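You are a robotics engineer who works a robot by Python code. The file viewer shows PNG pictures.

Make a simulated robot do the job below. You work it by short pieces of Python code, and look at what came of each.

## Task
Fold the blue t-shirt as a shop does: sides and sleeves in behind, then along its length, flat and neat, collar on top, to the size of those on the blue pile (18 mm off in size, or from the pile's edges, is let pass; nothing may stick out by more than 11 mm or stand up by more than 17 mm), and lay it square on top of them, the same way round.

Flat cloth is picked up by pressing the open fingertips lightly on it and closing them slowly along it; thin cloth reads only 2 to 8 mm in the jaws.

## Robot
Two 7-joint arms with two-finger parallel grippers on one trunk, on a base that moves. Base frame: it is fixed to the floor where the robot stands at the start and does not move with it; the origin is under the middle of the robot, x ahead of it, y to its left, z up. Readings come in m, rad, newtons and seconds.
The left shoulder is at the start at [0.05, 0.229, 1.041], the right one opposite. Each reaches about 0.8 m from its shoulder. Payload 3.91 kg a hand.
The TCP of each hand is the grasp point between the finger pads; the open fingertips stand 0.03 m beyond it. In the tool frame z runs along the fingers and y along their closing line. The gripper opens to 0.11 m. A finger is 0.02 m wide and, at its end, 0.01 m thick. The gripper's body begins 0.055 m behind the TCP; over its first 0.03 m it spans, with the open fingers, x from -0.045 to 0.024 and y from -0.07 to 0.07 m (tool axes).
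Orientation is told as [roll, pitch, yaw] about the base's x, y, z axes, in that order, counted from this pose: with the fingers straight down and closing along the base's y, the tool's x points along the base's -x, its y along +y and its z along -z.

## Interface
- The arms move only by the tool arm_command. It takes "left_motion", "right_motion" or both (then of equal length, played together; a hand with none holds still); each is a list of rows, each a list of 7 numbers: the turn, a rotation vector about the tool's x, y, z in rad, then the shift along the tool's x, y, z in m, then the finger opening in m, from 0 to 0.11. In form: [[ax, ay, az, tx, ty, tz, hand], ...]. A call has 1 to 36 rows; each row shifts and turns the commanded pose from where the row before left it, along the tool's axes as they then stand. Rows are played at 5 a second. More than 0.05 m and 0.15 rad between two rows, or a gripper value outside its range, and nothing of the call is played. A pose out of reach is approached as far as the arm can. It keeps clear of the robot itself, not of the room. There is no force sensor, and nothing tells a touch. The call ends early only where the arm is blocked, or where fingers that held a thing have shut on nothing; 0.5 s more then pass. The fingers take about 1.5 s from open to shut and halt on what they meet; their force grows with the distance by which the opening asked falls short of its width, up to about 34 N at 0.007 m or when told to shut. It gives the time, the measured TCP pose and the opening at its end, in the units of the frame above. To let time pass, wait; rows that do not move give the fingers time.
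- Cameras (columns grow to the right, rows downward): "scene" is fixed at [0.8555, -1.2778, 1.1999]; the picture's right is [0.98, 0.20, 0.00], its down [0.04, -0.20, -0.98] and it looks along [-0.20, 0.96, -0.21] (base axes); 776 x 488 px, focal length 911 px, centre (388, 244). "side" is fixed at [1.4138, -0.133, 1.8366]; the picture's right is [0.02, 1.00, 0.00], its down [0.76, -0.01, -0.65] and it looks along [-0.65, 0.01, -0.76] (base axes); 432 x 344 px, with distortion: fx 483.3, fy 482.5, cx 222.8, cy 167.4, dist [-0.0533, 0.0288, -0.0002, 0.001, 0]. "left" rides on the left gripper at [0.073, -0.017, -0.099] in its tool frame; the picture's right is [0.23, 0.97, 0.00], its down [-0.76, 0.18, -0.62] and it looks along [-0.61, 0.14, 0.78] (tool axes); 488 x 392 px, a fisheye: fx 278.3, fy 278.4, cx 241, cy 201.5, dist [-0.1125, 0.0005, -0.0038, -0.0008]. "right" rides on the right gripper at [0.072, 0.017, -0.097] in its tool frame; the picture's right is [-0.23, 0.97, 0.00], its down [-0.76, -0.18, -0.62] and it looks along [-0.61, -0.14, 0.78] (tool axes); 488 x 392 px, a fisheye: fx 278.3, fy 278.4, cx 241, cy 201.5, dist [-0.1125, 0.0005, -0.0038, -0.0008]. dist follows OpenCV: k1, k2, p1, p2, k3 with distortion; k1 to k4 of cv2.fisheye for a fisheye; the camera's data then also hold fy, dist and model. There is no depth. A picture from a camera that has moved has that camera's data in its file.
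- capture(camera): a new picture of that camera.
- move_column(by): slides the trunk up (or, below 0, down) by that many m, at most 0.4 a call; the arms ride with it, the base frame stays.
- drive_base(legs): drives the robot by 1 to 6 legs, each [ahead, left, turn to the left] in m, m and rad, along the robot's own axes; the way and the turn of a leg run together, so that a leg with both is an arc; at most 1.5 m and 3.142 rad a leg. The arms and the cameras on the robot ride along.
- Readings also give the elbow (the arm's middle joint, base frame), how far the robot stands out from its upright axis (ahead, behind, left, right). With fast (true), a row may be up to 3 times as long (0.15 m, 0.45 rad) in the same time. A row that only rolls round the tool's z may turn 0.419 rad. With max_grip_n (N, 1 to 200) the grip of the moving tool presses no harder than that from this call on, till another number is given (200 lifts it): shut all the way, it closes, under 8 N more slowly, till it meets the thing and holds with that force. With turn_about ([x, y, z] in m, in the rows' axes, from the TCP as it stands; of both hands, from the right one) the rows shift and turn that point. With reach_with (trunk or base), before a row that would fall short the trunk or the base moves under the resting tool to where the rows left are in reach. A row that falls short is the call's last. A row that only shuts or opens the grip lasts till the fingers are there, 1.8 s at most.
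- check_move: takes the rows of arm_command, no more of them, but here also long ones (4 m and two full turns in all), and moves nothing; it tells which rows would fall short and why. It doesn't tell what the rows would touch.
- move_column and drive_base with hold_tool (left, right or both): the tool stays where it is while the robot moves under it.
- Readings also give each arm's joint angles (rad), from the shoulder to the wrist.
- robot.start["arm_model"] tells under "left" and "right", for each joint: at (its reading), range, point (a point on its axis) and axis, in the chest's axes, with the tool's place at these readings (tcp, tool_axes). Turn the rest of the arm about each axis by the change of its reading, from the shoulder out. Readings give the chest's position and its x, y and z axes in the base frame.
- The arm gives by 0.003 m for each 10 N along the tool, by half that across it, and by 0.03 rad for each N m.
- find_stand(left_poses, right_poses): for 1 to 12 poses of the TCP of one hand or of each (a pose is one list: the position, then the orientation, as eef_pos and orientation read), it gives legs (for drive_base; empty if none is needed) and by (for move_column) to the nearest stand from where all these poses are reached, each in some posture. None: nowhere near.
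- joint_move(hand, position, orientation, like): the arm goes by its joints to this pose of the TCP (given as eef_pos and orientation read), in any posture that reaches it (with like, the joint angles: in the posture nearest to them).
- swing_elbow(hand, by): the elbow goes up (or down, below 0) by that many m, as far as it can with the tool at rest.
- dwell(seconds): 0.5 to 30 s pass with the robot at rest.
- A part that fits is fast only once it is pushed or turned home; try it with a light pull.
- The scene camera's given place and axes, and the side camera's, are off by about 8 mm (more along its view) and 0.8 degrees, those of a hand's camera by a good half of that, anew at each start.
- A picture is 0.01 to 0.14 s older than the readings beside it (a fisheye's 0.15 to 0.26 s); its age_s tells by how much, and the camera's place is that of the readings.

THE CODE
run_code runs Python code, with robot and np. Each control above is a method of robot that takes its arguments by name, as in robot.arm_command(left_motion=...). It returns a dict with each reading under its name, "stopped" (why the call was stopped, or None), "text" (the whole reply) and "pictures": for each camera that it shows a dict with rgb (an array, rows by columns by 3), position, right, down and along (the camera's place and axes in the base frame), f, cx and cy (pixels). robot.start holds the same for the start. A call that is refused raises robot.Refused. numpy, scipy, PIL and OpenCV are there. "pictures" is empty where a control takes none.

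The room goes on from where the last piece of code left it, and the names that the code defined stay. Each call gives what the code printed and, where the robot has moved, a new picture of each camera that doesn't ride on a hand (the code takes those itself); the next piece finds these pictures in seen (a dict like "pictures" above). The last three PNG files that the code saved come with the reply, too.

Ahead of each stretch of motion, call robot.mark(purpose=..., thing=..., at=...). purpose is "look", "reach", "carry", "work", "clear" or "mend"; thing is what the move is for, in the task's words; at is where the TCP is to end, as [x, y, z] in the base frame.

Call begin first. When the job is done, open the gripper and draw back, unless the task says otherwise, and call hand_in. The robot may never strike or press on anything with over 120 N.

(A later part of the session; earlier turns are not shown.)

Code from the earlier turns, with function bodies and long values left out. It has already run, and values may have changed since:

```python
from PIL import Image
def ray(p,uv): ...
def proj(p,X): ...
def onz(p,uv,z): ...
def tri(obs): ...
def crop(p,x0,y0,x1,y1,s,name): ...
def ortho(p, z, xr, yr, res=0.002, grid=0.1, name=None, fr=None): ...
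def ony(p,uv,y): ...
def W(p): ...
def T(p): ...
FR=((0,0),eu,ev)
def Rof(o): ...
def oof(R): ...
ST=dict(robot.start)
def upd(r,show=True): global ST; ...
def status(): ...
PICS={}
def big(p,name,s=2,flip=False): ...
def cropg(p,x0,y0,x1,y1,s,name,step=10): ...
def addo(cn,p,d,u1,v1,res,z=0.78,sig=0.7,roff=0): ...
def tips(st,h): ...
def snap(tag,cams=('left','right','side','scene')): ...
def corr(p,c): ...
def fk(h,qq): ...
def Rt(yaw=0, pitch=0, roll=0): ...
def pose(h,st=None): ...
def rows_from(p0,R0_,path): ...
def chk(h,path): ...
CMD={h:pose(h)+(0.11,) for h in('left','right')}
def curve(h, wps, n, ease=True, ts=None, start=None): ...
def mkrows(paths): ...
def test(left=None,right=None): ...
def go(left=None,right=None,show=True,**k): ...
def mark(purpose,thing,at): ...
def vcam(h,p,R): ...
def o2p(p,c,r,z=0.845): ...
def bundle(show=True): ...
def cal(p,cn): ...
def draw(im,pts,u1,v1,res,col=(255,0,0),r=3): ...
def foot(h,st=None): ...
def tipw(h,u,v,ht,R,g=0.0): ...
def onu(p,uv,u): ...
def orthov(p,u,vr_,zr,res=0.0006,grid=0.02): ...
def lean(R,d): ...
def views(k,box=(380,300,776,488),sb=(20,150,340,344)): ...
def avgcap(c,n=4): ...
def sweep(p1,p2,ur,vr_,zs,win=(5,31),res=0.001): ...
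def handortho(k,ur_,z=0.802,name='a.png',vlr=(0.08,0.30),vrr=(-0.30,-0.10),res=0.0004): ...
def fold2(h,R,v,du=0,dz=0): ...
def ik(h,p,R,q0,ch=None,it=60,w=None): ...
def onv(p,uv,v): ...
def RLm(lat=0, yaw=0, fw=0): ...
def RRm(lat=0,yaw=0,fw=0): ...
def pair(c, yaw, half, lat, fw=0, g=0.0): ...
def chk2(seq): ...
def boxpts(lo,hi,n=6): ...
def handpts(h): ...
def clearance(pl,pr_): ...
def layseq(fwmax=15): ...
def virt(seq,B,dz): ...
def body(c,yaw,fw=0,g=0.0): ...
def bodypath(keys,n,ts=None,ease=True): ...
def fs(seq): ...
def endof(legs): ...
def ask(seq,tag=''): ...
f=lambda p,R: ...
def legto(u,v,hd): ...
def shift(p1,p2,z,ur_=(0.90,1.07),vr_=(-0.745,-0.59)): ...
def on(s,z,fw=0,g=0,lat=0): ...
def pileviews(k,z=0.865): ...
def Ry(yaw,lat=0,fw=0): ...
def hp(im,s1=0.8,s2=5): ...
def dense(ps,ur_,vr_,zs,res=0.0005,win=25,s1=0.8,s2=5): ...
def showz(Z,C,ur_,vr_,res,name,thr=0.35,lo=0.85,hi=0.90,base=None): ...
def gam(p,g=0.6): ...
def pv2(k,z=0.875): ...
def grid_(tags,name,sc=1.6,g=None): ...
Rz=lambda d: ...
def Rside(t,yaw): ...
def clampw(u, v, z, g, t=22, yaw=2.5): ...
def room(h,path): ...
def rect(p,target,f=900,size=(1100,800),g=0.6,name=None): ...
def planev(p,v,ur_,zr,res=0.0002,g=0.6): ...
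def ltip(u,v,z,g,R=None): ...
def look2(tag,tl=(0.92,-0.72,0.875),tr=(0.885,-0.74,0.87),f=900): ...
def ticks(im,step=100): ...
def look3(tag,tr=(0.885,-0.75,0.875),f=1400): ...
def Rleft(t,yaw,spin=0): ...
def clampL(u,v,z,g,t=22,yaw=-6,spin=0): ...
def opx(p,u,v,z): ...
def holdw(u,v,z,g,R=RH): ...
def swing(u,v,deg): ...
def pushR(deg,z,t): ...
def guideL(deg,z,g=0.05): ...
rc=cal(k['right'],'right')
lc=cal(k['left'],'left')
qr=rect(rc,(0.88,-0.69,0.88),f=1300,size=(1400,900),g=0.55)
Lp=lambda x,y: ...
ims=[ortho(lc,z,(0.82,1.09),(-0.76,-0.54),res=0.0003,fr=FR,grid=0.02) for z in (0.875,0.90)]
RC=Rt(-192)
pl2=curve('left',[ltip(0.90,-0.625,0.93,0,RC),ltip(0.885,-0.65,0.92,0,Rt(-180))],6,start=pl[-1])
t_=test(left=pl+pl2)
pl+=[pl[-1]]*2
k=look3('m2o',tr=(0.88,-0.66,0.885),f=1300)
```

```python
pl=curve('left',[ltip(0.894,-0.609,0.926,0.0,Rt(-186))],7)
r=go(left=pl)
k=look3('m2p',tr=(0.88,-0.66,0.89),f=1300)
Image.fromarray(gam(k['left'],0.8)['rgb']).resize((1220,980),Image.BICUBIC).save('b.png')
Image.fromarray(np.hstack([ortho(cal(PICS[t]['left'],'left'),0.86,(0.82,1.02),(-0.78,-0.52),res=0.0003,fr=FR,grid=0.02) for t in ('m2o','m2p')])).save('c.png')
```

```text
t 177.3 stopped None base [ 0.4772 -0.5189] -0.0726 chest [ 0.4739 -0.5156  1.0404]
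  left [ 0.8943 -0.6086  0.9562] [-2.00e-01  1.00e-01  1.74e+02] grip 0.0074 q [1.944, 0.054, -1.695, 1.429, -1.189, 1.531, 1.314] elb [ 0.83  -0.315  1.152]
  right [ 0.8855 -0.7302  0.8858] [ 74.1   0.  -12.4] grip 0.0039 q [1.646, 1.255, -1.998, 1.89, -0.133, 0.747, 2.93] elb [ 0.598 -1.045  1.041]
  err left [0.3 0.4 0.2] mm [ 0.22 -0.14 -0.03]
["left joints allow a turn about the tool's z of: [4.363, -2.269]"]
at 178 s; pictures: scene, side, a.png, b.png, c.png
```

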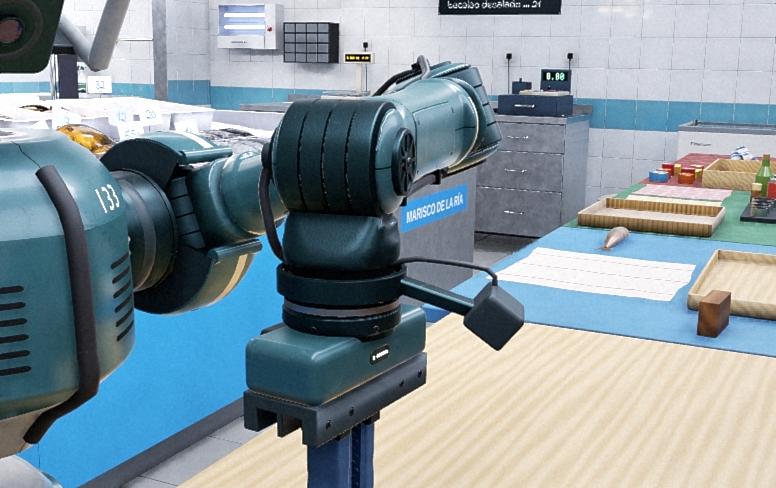

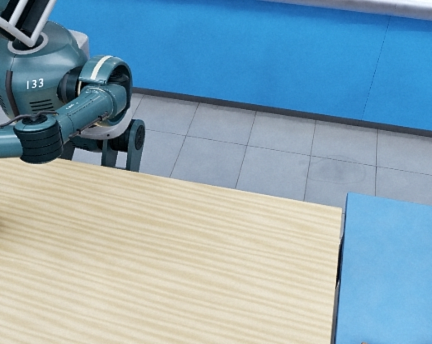

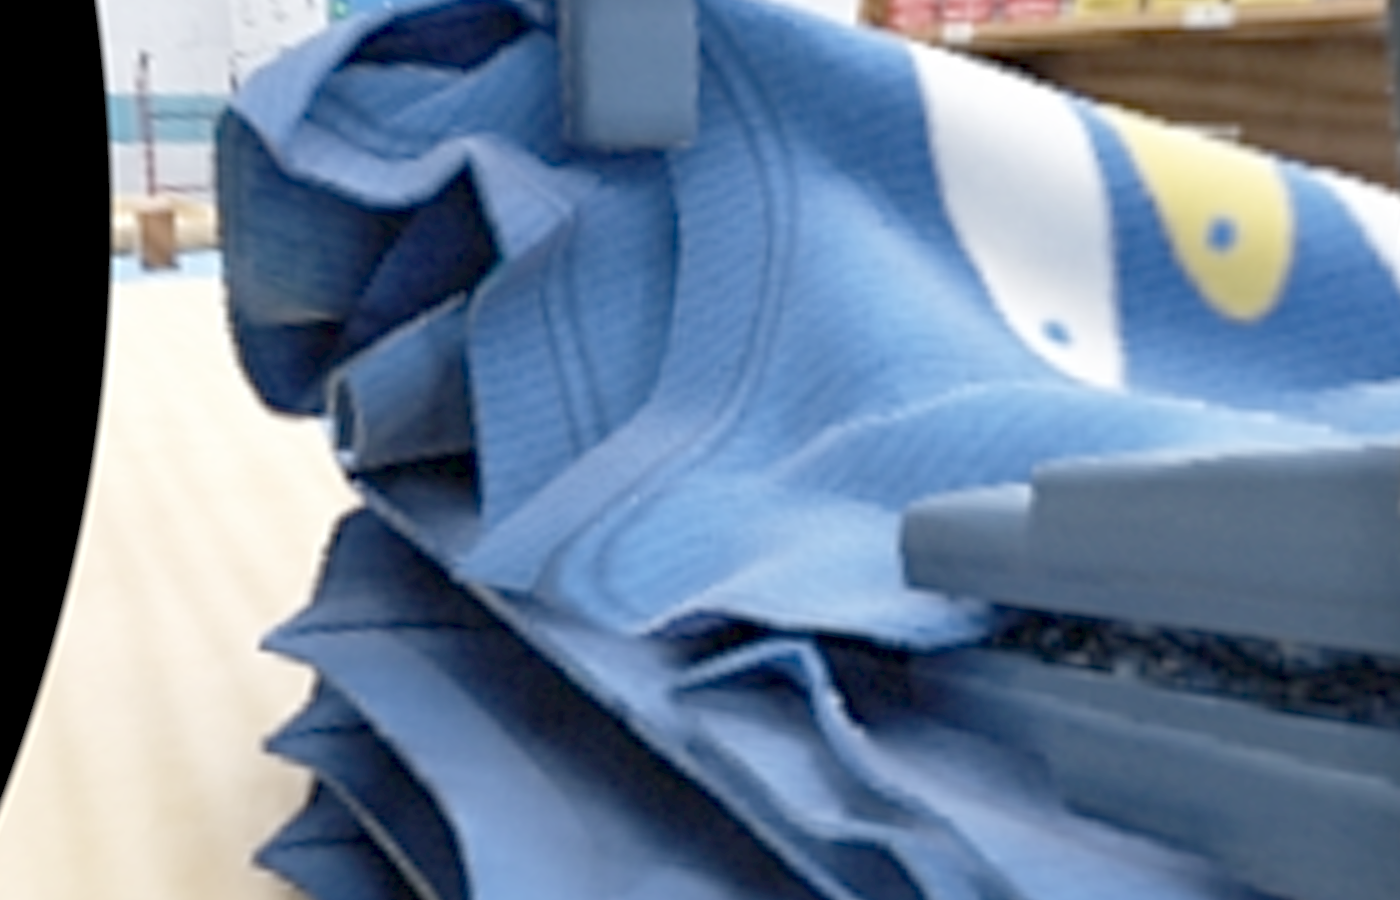

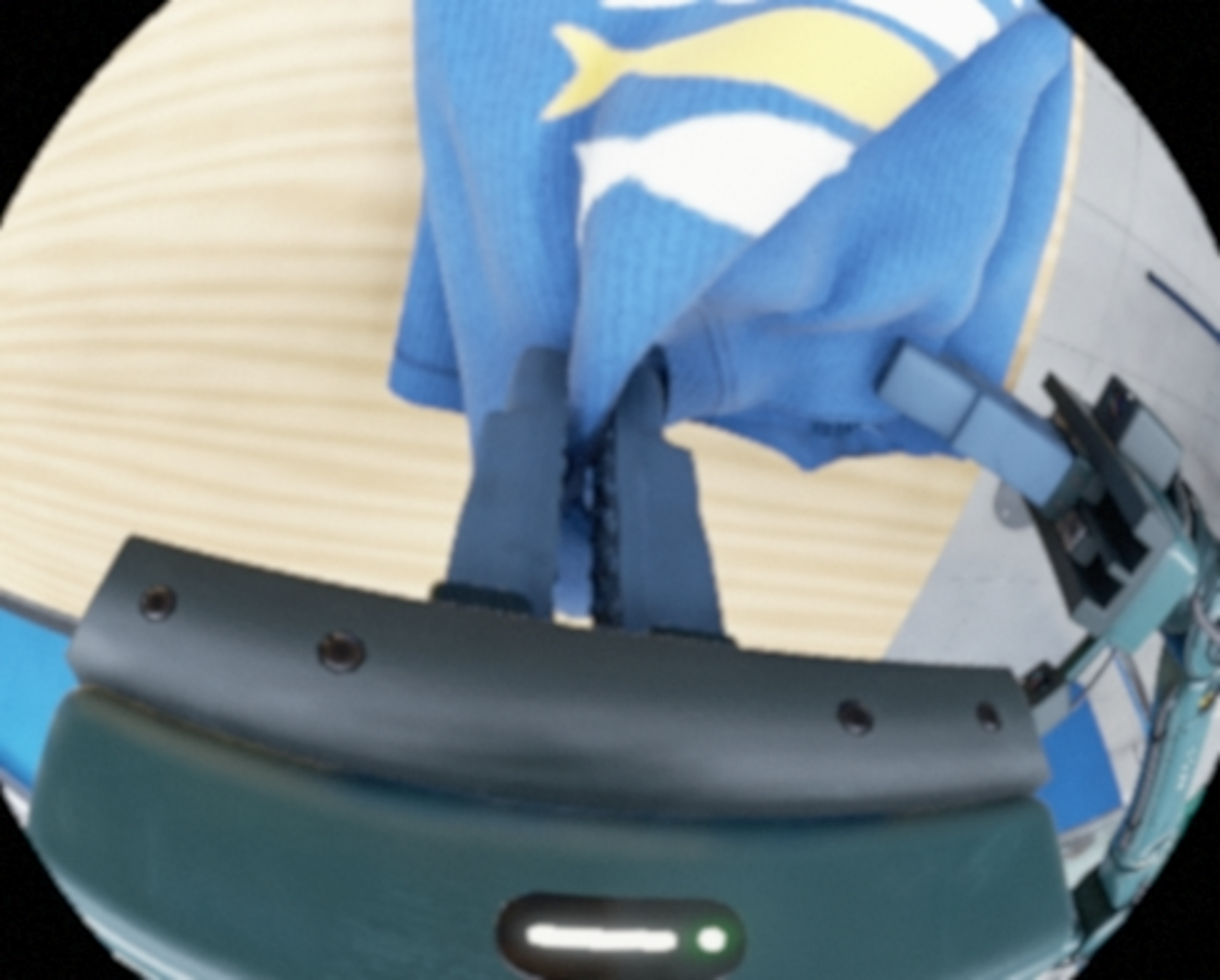

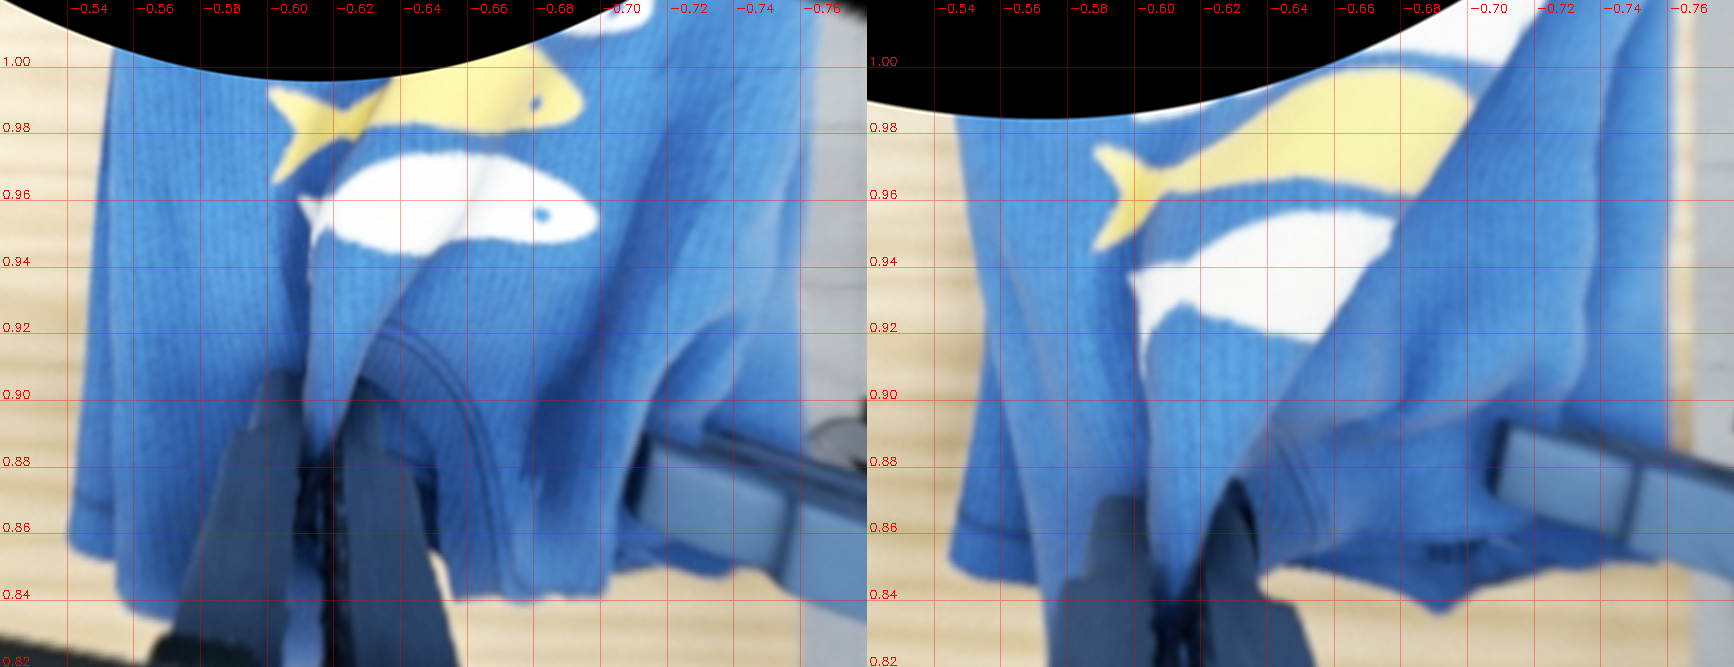

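```python
pl=curve('left',[ltip(0.889,-0.602,0.884,0.0,Rt(-184))],7)
pl+=curve('left',[ltip(0.889,-0.603,0.889,0.028,Rt(-184)),ltip(0.885,-0.612,0.925,0.035,Rt(-175))],8,start=pl[-1],ts=[0,0.55,1],ease=False)
t_=test(left=pl);print(t_)
if t_.startswith('every'):
    mark('mend','blue t-shirt, top layer',pl[6][0])
    r=go(left=pl)
    k=look3('m2q',tr=(0.88,-0.66,0.885),f=1300)
    Image.fromarray(gam(k['left'],0.8)['rgb']).resize((1220,980),Image.BICUBIC).save('b.png')
```

```text
every row is in reach
t 180.9 stopped None base [ 0.4772 -0.5189] -0.0726 chest [ 0.4739 -0.5156  1.0414]
  left [ 0.8855 -0.6122  0.9556] [  -0.2    0.2 -175.1] grip 0.0334 q [1.97, 0.045, -1.721, 1.454, -1.161, 1.499, 1.522] elb [ 0.827 -0.318  1.16 ]
  right [ 0.8854 -0.7302  0.8858] [ 74.1   0.  -12.4] grip 0.0039 q [1.644, 1.253, -1.998, 1.888, -0.131, 0.747, 2.927] elb [ 0.599 -1.044  1.041]
  err left [ 0.5 -0.2  0.6] mm [ 0.25 -0.21 -0.09]
["left joints allow a turn about the tool's z of: [4.538, -2.094]"]
at 181 s; pictures: scene, side, a.png, b.png
```

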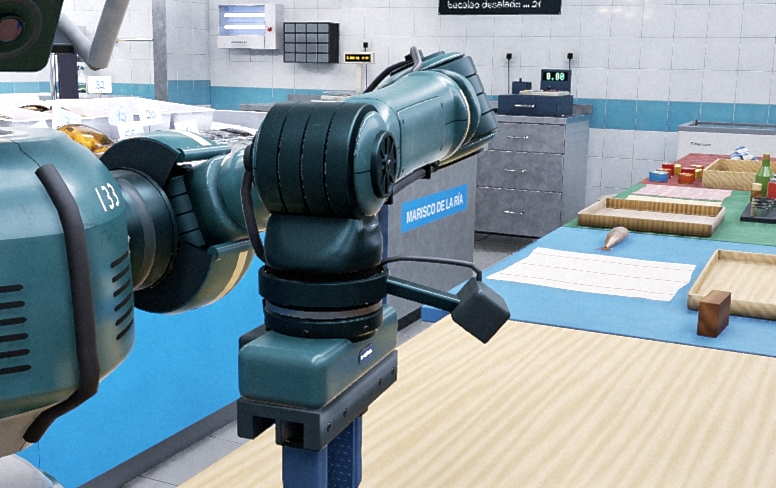

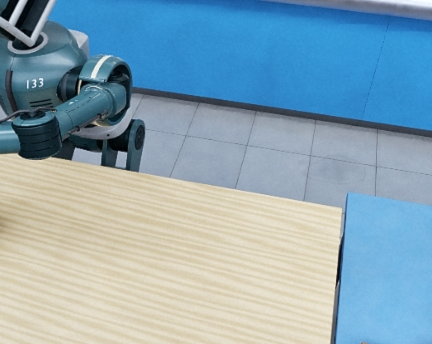

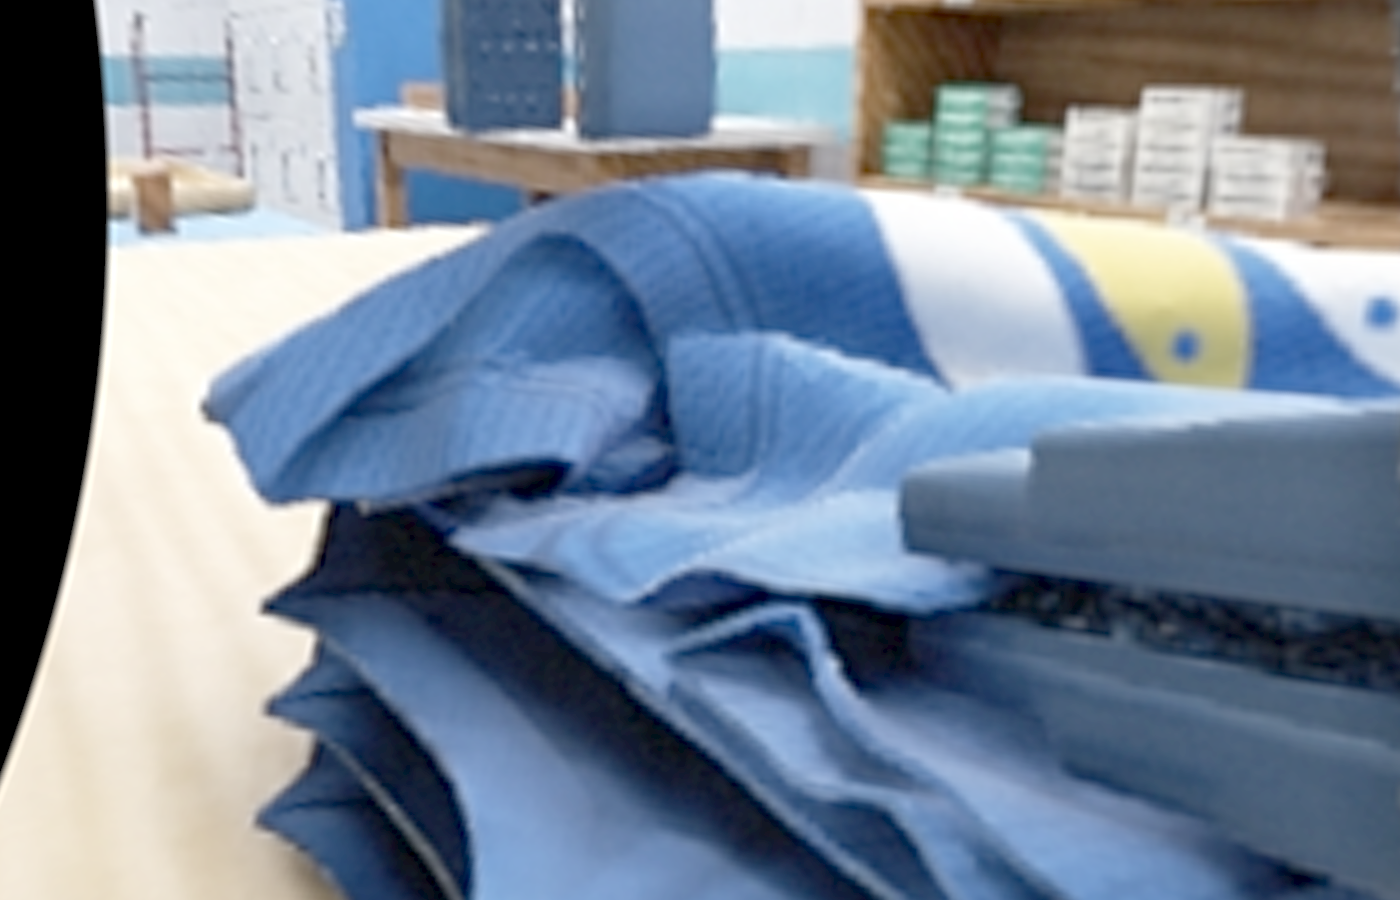

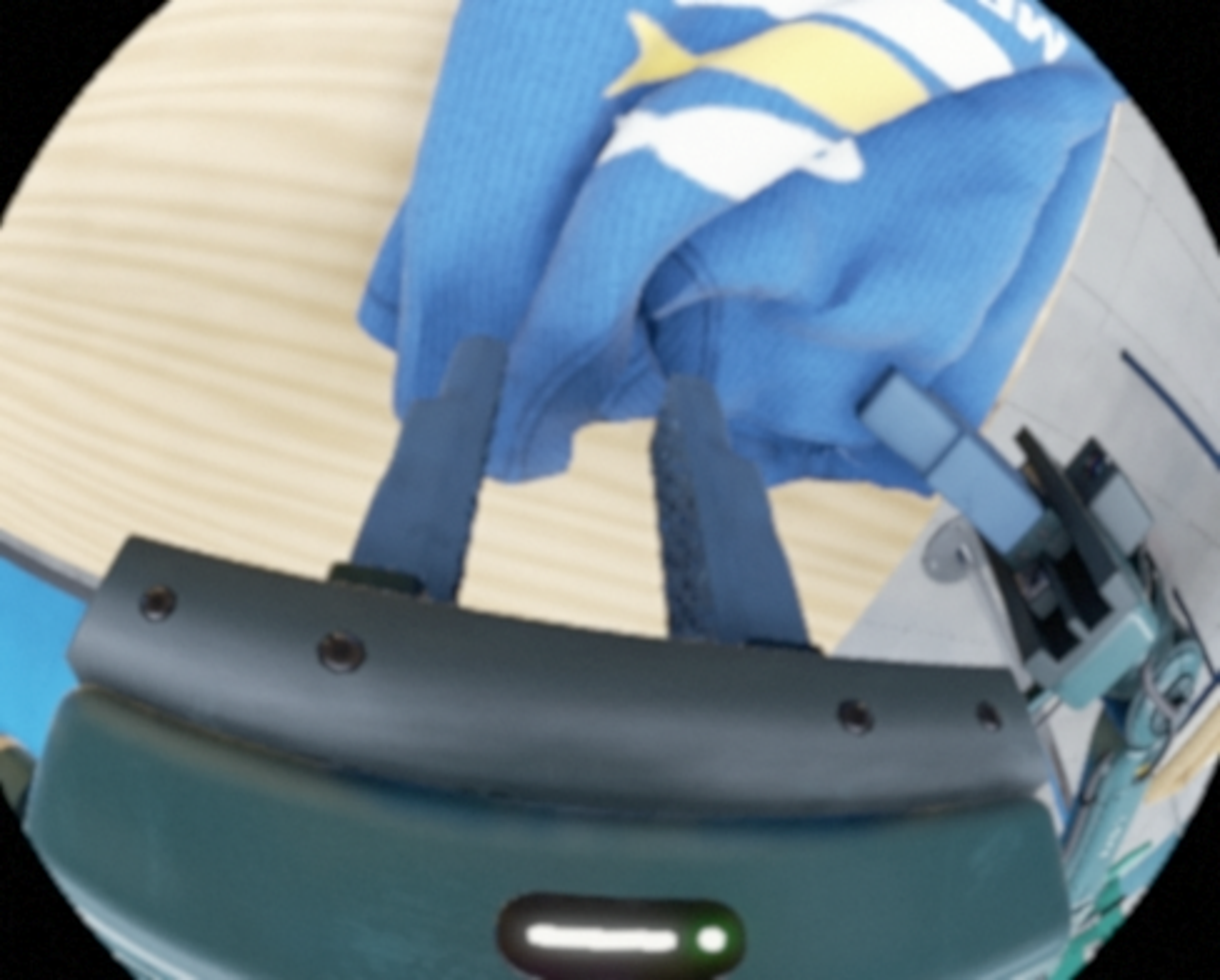

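```python
k=PICS['m2q'];rc=cal(k['right'],'right');lc=cal(k['left'],'left')
qr=rect(rc,(0.88,-0.66,0.885),f=1300,size=(1400,900),g=0.55)
for n,px in [('neck',(452,540)),('notch',(620,600)),('arch',(720,570)),('band base',(700,480)),('flap tip',(668,655)),('hem edge',(490,565)),('hem edge2',(670,715))]:
    print(n,[T(onz(qr,px,z)[0]).round(3) for z in (0.856,0.862,0.868,0.874)])
X,e=tri([(qr,(668,338)),(lc,Lp(655,315))]);print('band top',T(X).round(4),e)
Image.fromarray(ortho(lc,0.866,(0.81,0.98),(-0.78,-0.52),res=0.0002,fr=FR,grid=0.02)).save('b.png')
```

```text
neck [array([ 0.866, -0.6  ,  0.856]), array([ 0.86 , -0.616,  0.862]), array([ 0.854, -0.631,  0.868]), array([ 0.848, -0.647,  0.874])]
notch [array([ 0.878, -0.64 ,  0.856]), array([ 0.871, -0.652,  0.862]), array([ 0.864, -0.665,  0.868]), array([ 0.858, -0.677,  0.874])]
arch [array([ 0.898, -0.637,  0.856]), array([ 0.89 , -0.65 ,  0.862]), array([ 0.881, -0.663,  0.868]), array([ 0.873, -0.676,  0.874])]
band base [array([ 0.922, -0.594,  0.856]), array([ 0.911, -0.61 ,  0.862]), array([ 0.901, -0.626,  0.868]), array([ 0.891, -0.642,  0.874])]
flap tip [array([ 0.874, -0.661,  0.856]), array([ 0.868, -0.672,  0.862]), array([ 0.861, -0.683,  0.868]), array([ 0.855, -0.694,  0.874])]
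hem edge [array([ 0.867, -0.615,  0.856]), array([ 0.861, -0.63 ,  0.862]), array([ 0.855, -0.644,  0.868]), array([ 0.849, -0.658,  0.874])]
hem edge2 [array([ 0.865, -0.676,  0.856]), array([ 0.859, -0.686,  0.862]), array([ 0.854, -0.696,  0.868]), array([ 0.848, -0.706,  0.874])]
band top [ 0.8949 -0.6259  0.8934] [array([-2.1, -0.4]), array([ 0.4, -0.3])]
at 181 s; pictures: b.png
```

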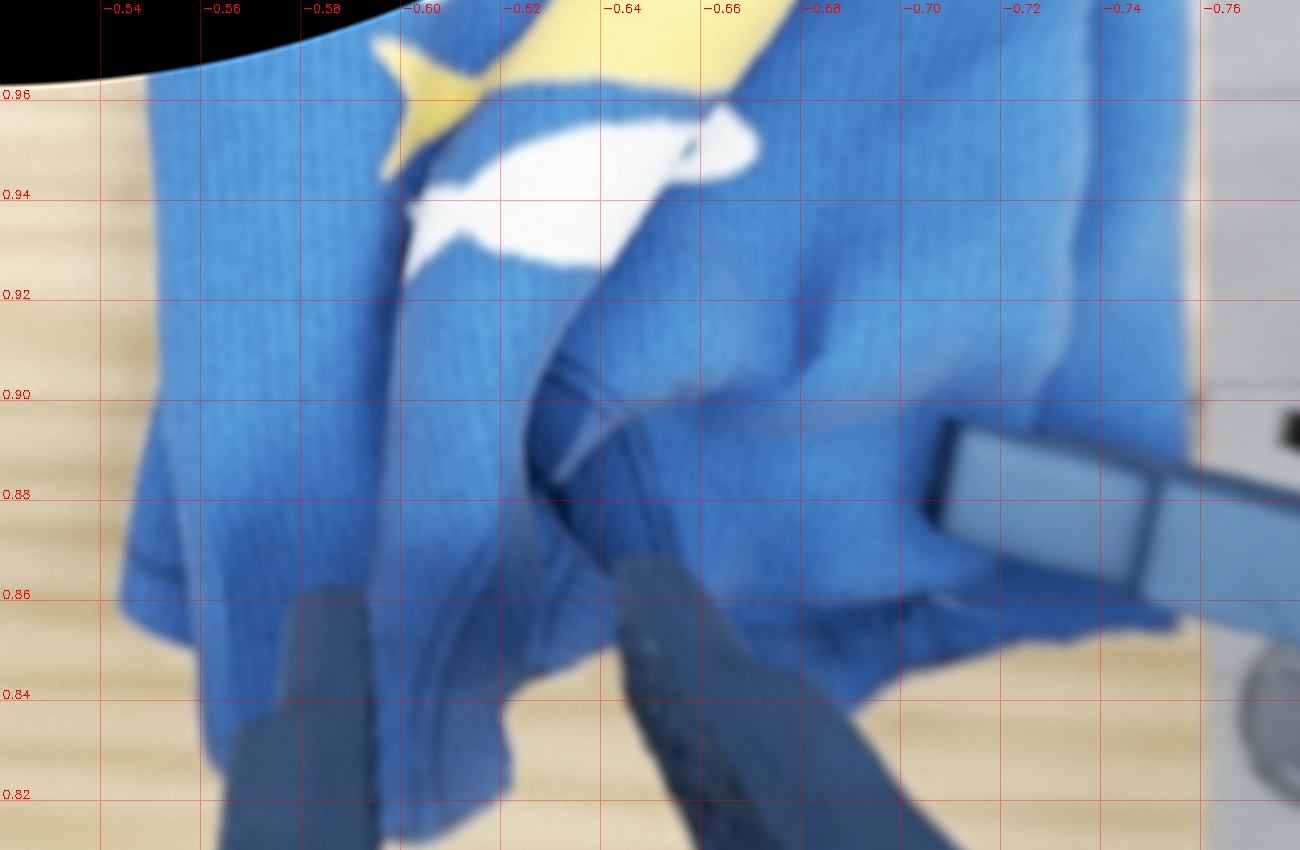

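```python
RD=Rt(-100)
def farf(u,v,z,g=0.03,R=None):
    # pose by the centre of the far fingertip
    R=RD if R is None else R;y=R[:,1]*np.sign(R[0,1])
    return ltip(*(np.array([u,v,z])-y*(g/2+0.005)),g,R)
pl=curve('left',[farf(0.885,-0.637,0.924,0.03,Rt(-135)),farf(0.873,-0.652,0.90),farf(0.872,-0.653,0.864)],14)
pl+=curve('left',[farf(0.858,-0.662,0.8635),farf(0.850,-0.676,0.8615)],7,start=pl[-1])
t_=test(left=pl);print(t_,clearance(pl,[CMD['right']]*21))
```

```text
every row is in reach [0.031, 0.03, 0.029, 0.028, 0.028, 0.028, 0.028, 0.028, 0.025, 0.023, 0.023, 0.024, 0.024, 0.023, 0.022, 0.018, 0.015, 0.013, 0.012, 0.013, 0.013]
at 181 s; pictures: scene, side
```

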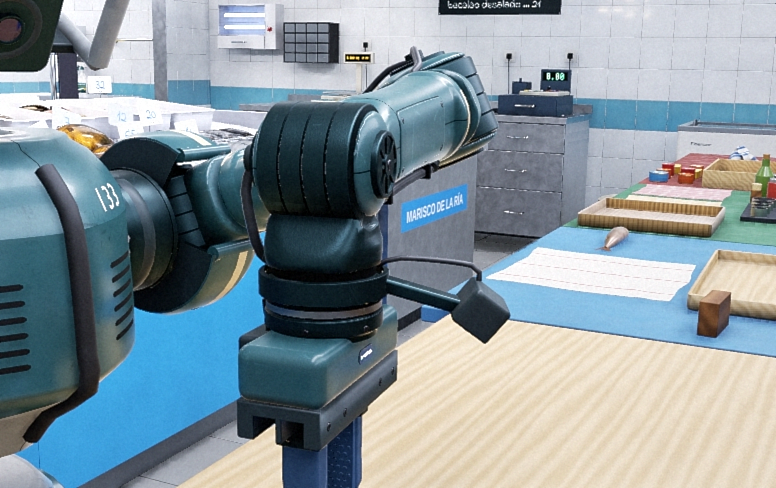

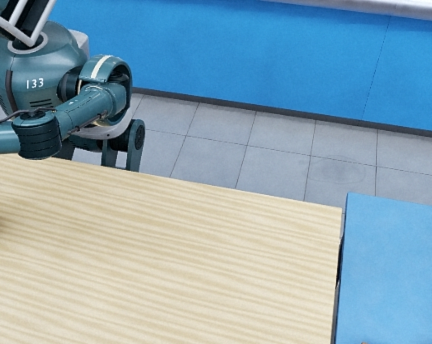

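```python
RD=Rt(-100,-12,0)
pl=curve('left',[farf(0.885,-0.637,0.924,0.03,Rt(-135,-6)),farf(0.873,-0.652,0.90),farf(0.872,-0.653,0.8645)],14)
pl+=curve('left',[farf(0.858,-0.662,0.864),farf(0.850,-0.676,0.862)],7,start=pl[-1])
pl2=curve('left',[farf(0.845,-0.695,0.862),farf(0.845,-0.725,0.862)],7,start=pl[-1])
t_=test(left=pl+pl2);print(t_,clearance(pl+pl2,[CMD['right']]*28))
if t_.startswith('every'):
    mark('mend','blue t-shirt, right shoulder',pl[-1][0])
    r=go(left=pl)
    k=look3('m2r',tr=(0.87,-0.68,0.88),f=1300)
    Image.fromarray(gam(k['left'],0.8)['rgb']).resize((1220,980),Image.BICUBIC).save('b.png')
```

```text
every row is in reach [0.031, 0.03, 0.029, 0.028, 0.028, 0.028, 0.028, 0.028, 0.026, 0.025, 0.023, 0.025, 0.025, 0.025, 0.024, 0.021, 0.017, 0.013, 0.008, 0.004, 0.004, 0.004, 0.003, 0.002, 0.002, 0.002, 0.002, 0.002]
t 185.4 stopped None base [ 0.4772 -0.5188] -0.0726 chest [ 0.4739 -0.5153  1.0415]
  left [ 0.8383 -0.6715  0.897 ] [-11.5  -1.8 -99.6] grip 0.0301 q [1.944, -0.173, -1.885, 1.3, -0.895, 1.365, 2.787] elb [ 0.819 -0.384  1.146]
  right [ 0.8854 -0.73    0.8859] [ 74.1   0.  -12.4] grip 0.0039 q [1.644, 1.253, -1.998, 1.888, -0.131, 0.747, 2.927] elb [ 0.599 -1.044  1.041]
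  err left [1.3 1.  1.6] mm [ 0.18 -0.34  0.24]
["left joints allow a turn about the tool's z of: [5.934, -0.524]"]
at 186 s; pictures: scene, side, a.png, b.png
```

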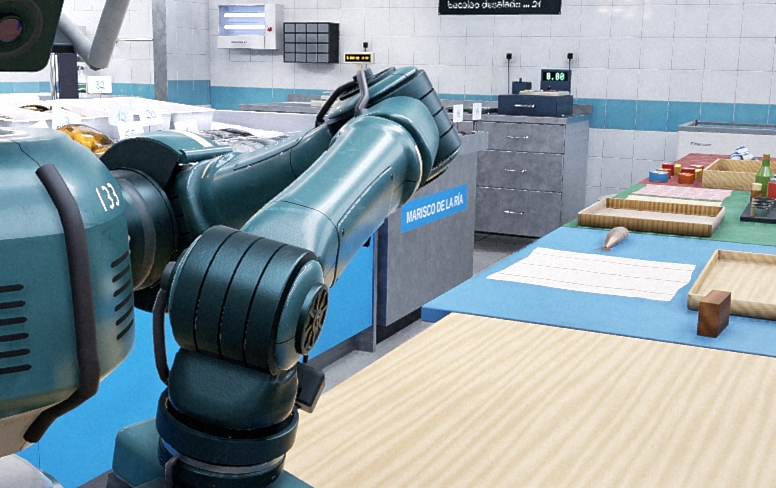

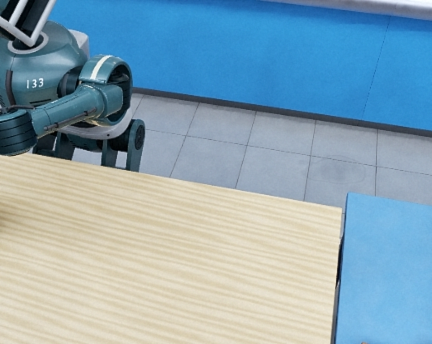

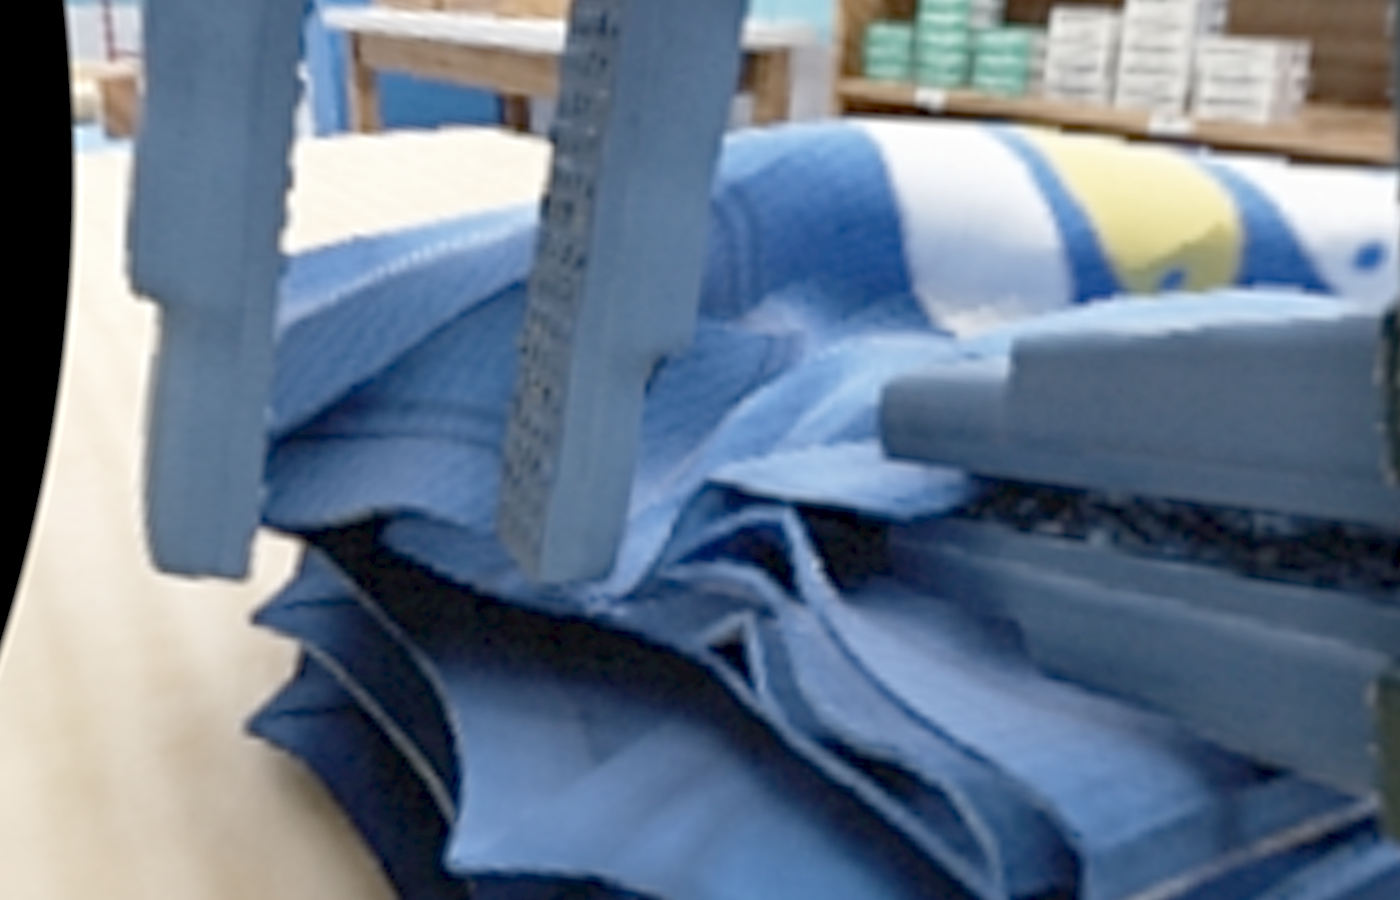

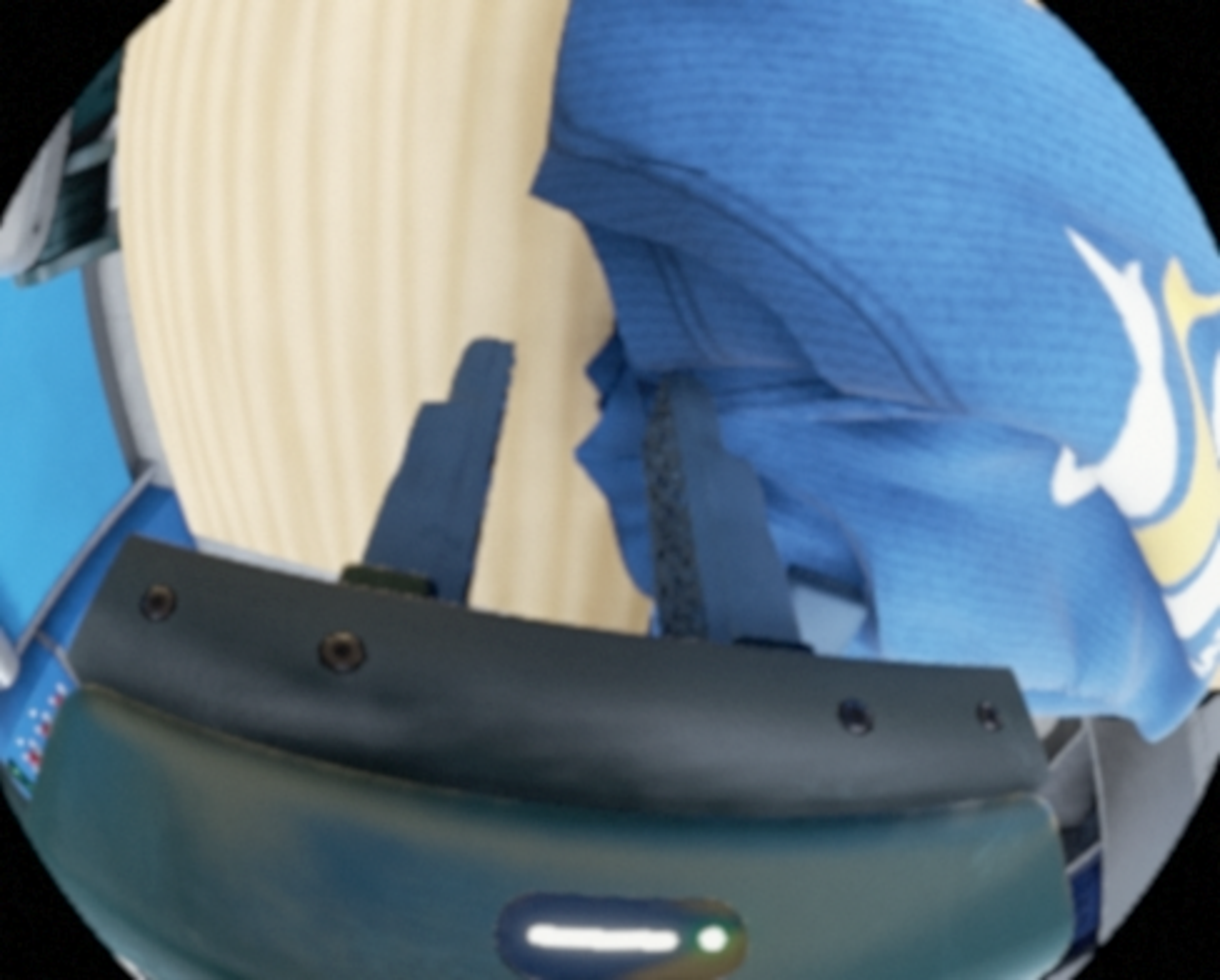

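```python
k=PICS['m2r'];k['right']=avgcap('right',8);k['left']=avgcap('left',8);rc=cal(k['right'],'right');lc=cal(k['left'],'left')
qr=rect(rc,(0.85,-0.675,0.87),f=2400,size=(1500,1000),g=0.5);Image.fromarray(ticks(qr['rgb'])).save('a.png')
ql=rect(lc,(0.87,-0.68,0.87),f=1200,size=(1300,1000),g=0.6);Image.fromarray(ticks(ql['rgb'])).save('b.png')
q0_=rect(cal(PICS['m2q']['right'],'right'),(0.85,-0.675,0.87),f=2400,size=(1500,1000),g=0.5);Image.fromarray(ticks(q0_['rgb'])).save('c.png')
```

```text
at 186 s; pictures: a.png, b.png, c.png
```

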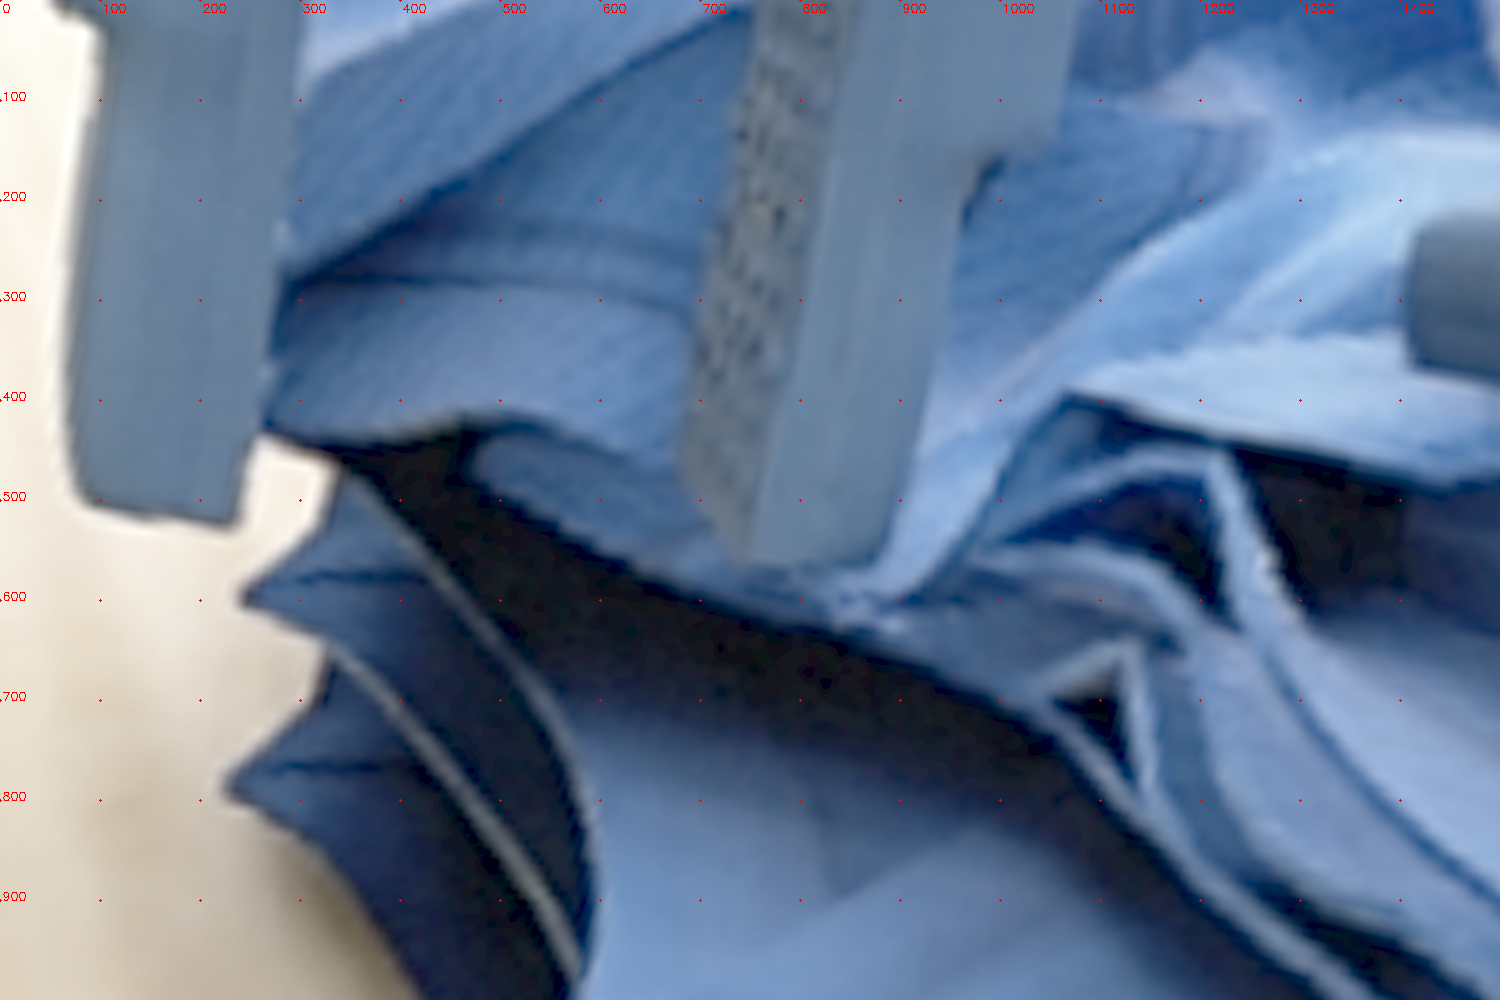

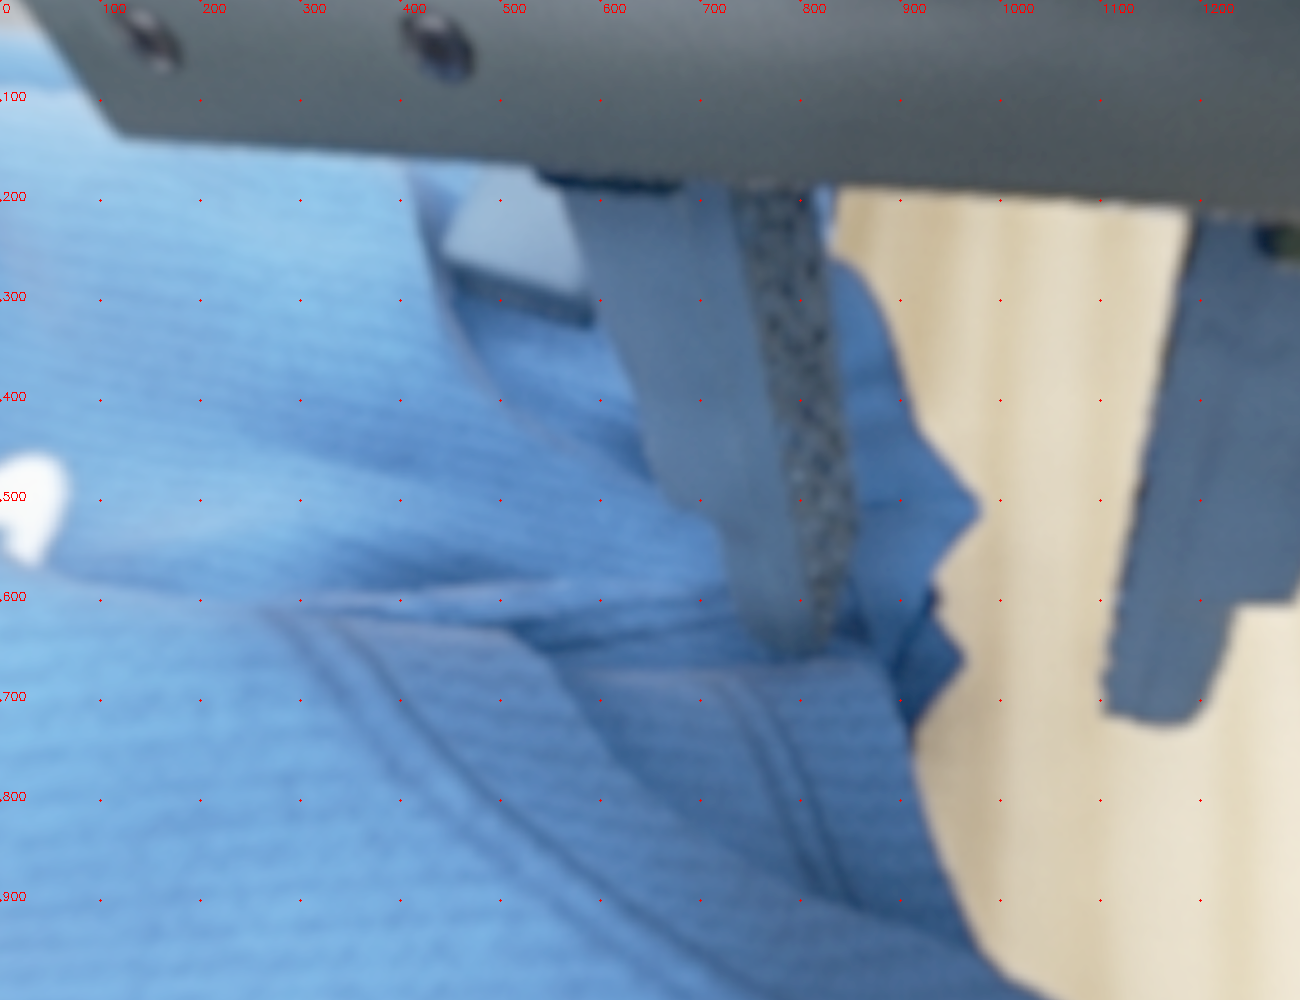

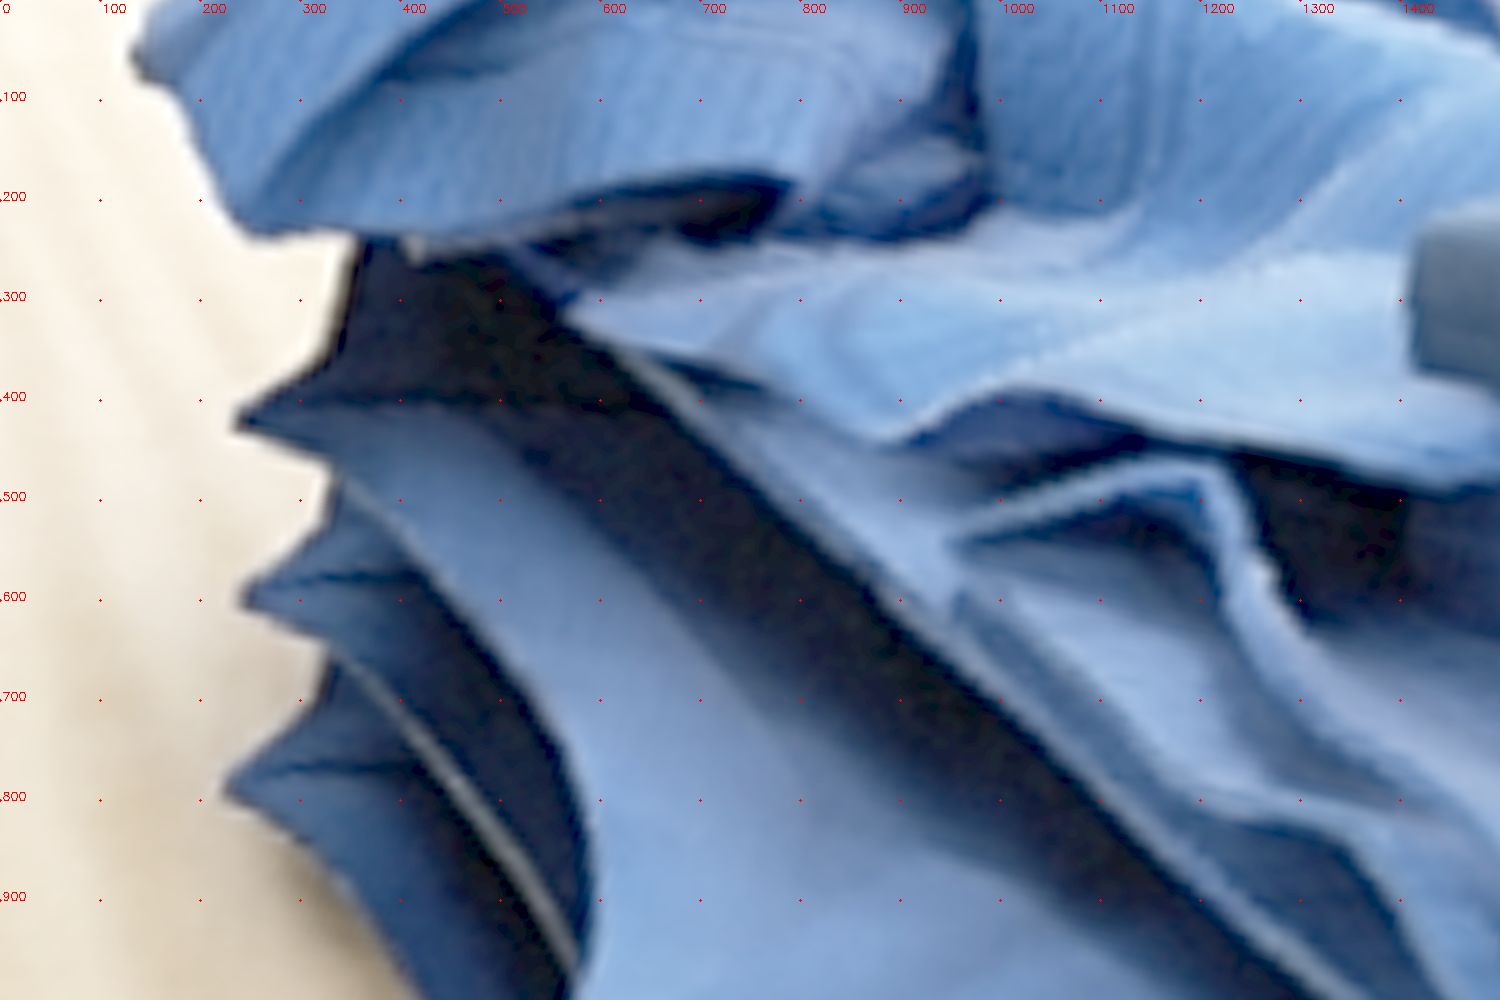

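```python
p,R=pose('left');print(p,CMD['left'][0])
# the robot may have rebased its aim at the touch: first row only lifts, then re-read
pl=curve('left',[farf(0.850,-0.676,0.8655),farf(0.844,-0.686,0.8655),farf(0.841,-0.697,0.865)],7,ts=[0,0.25,0.6,1])
r=go(left=pl)
k=snap('m2s',()); k['left']=avgcap('left'); k['right']=avgcap('right');rc=cal(k['right'],'right');lc=cal(k['left'],'left')
rect(rc,(0.86,-0.685,0.875),f=1700,size=(1500,1000),g=0.5,name='a.png')
rect(lc,(0.89,-0.68,0.87),f=800,size=(1300,1000),g=0.6,name='b.png');
```

```text
[ 0.83830495 -0.6715076   0.897     ] [ 0.8369716  -0.67252704  0.89543949]
t 187.4 stopped None base [ 0.4772 -0.5189] -0.0726 chest [ 0.474  -0.5155  1.0414]
  left [ 0.8281 -0.6933  0.8983] [-11.7  -2.  -99.7] grip 0.0304 q [1.939, -0.239, -1.873, 1.239, -0.885, 1.375, 2.796] elb [ 0.813 -0.403  1.142]
  right [ 0.8855 -0.7302  0.8859] [ 74.1   0.  -12.4] grip 0.0039 q [1.644, 1.253, -1.998, 1.888, -0.131, 0.747, 2.929] elb [ 0.599 -1.044  1.041]
  err left [ 0.2  0.2 -0.1] mm [ 0.04 -0.14  0.12]
["left joints allow a turn about the tool's z of: [5.934, -0.349]"]
at 187 s; pictures: scene, side, a.png, b.png
```

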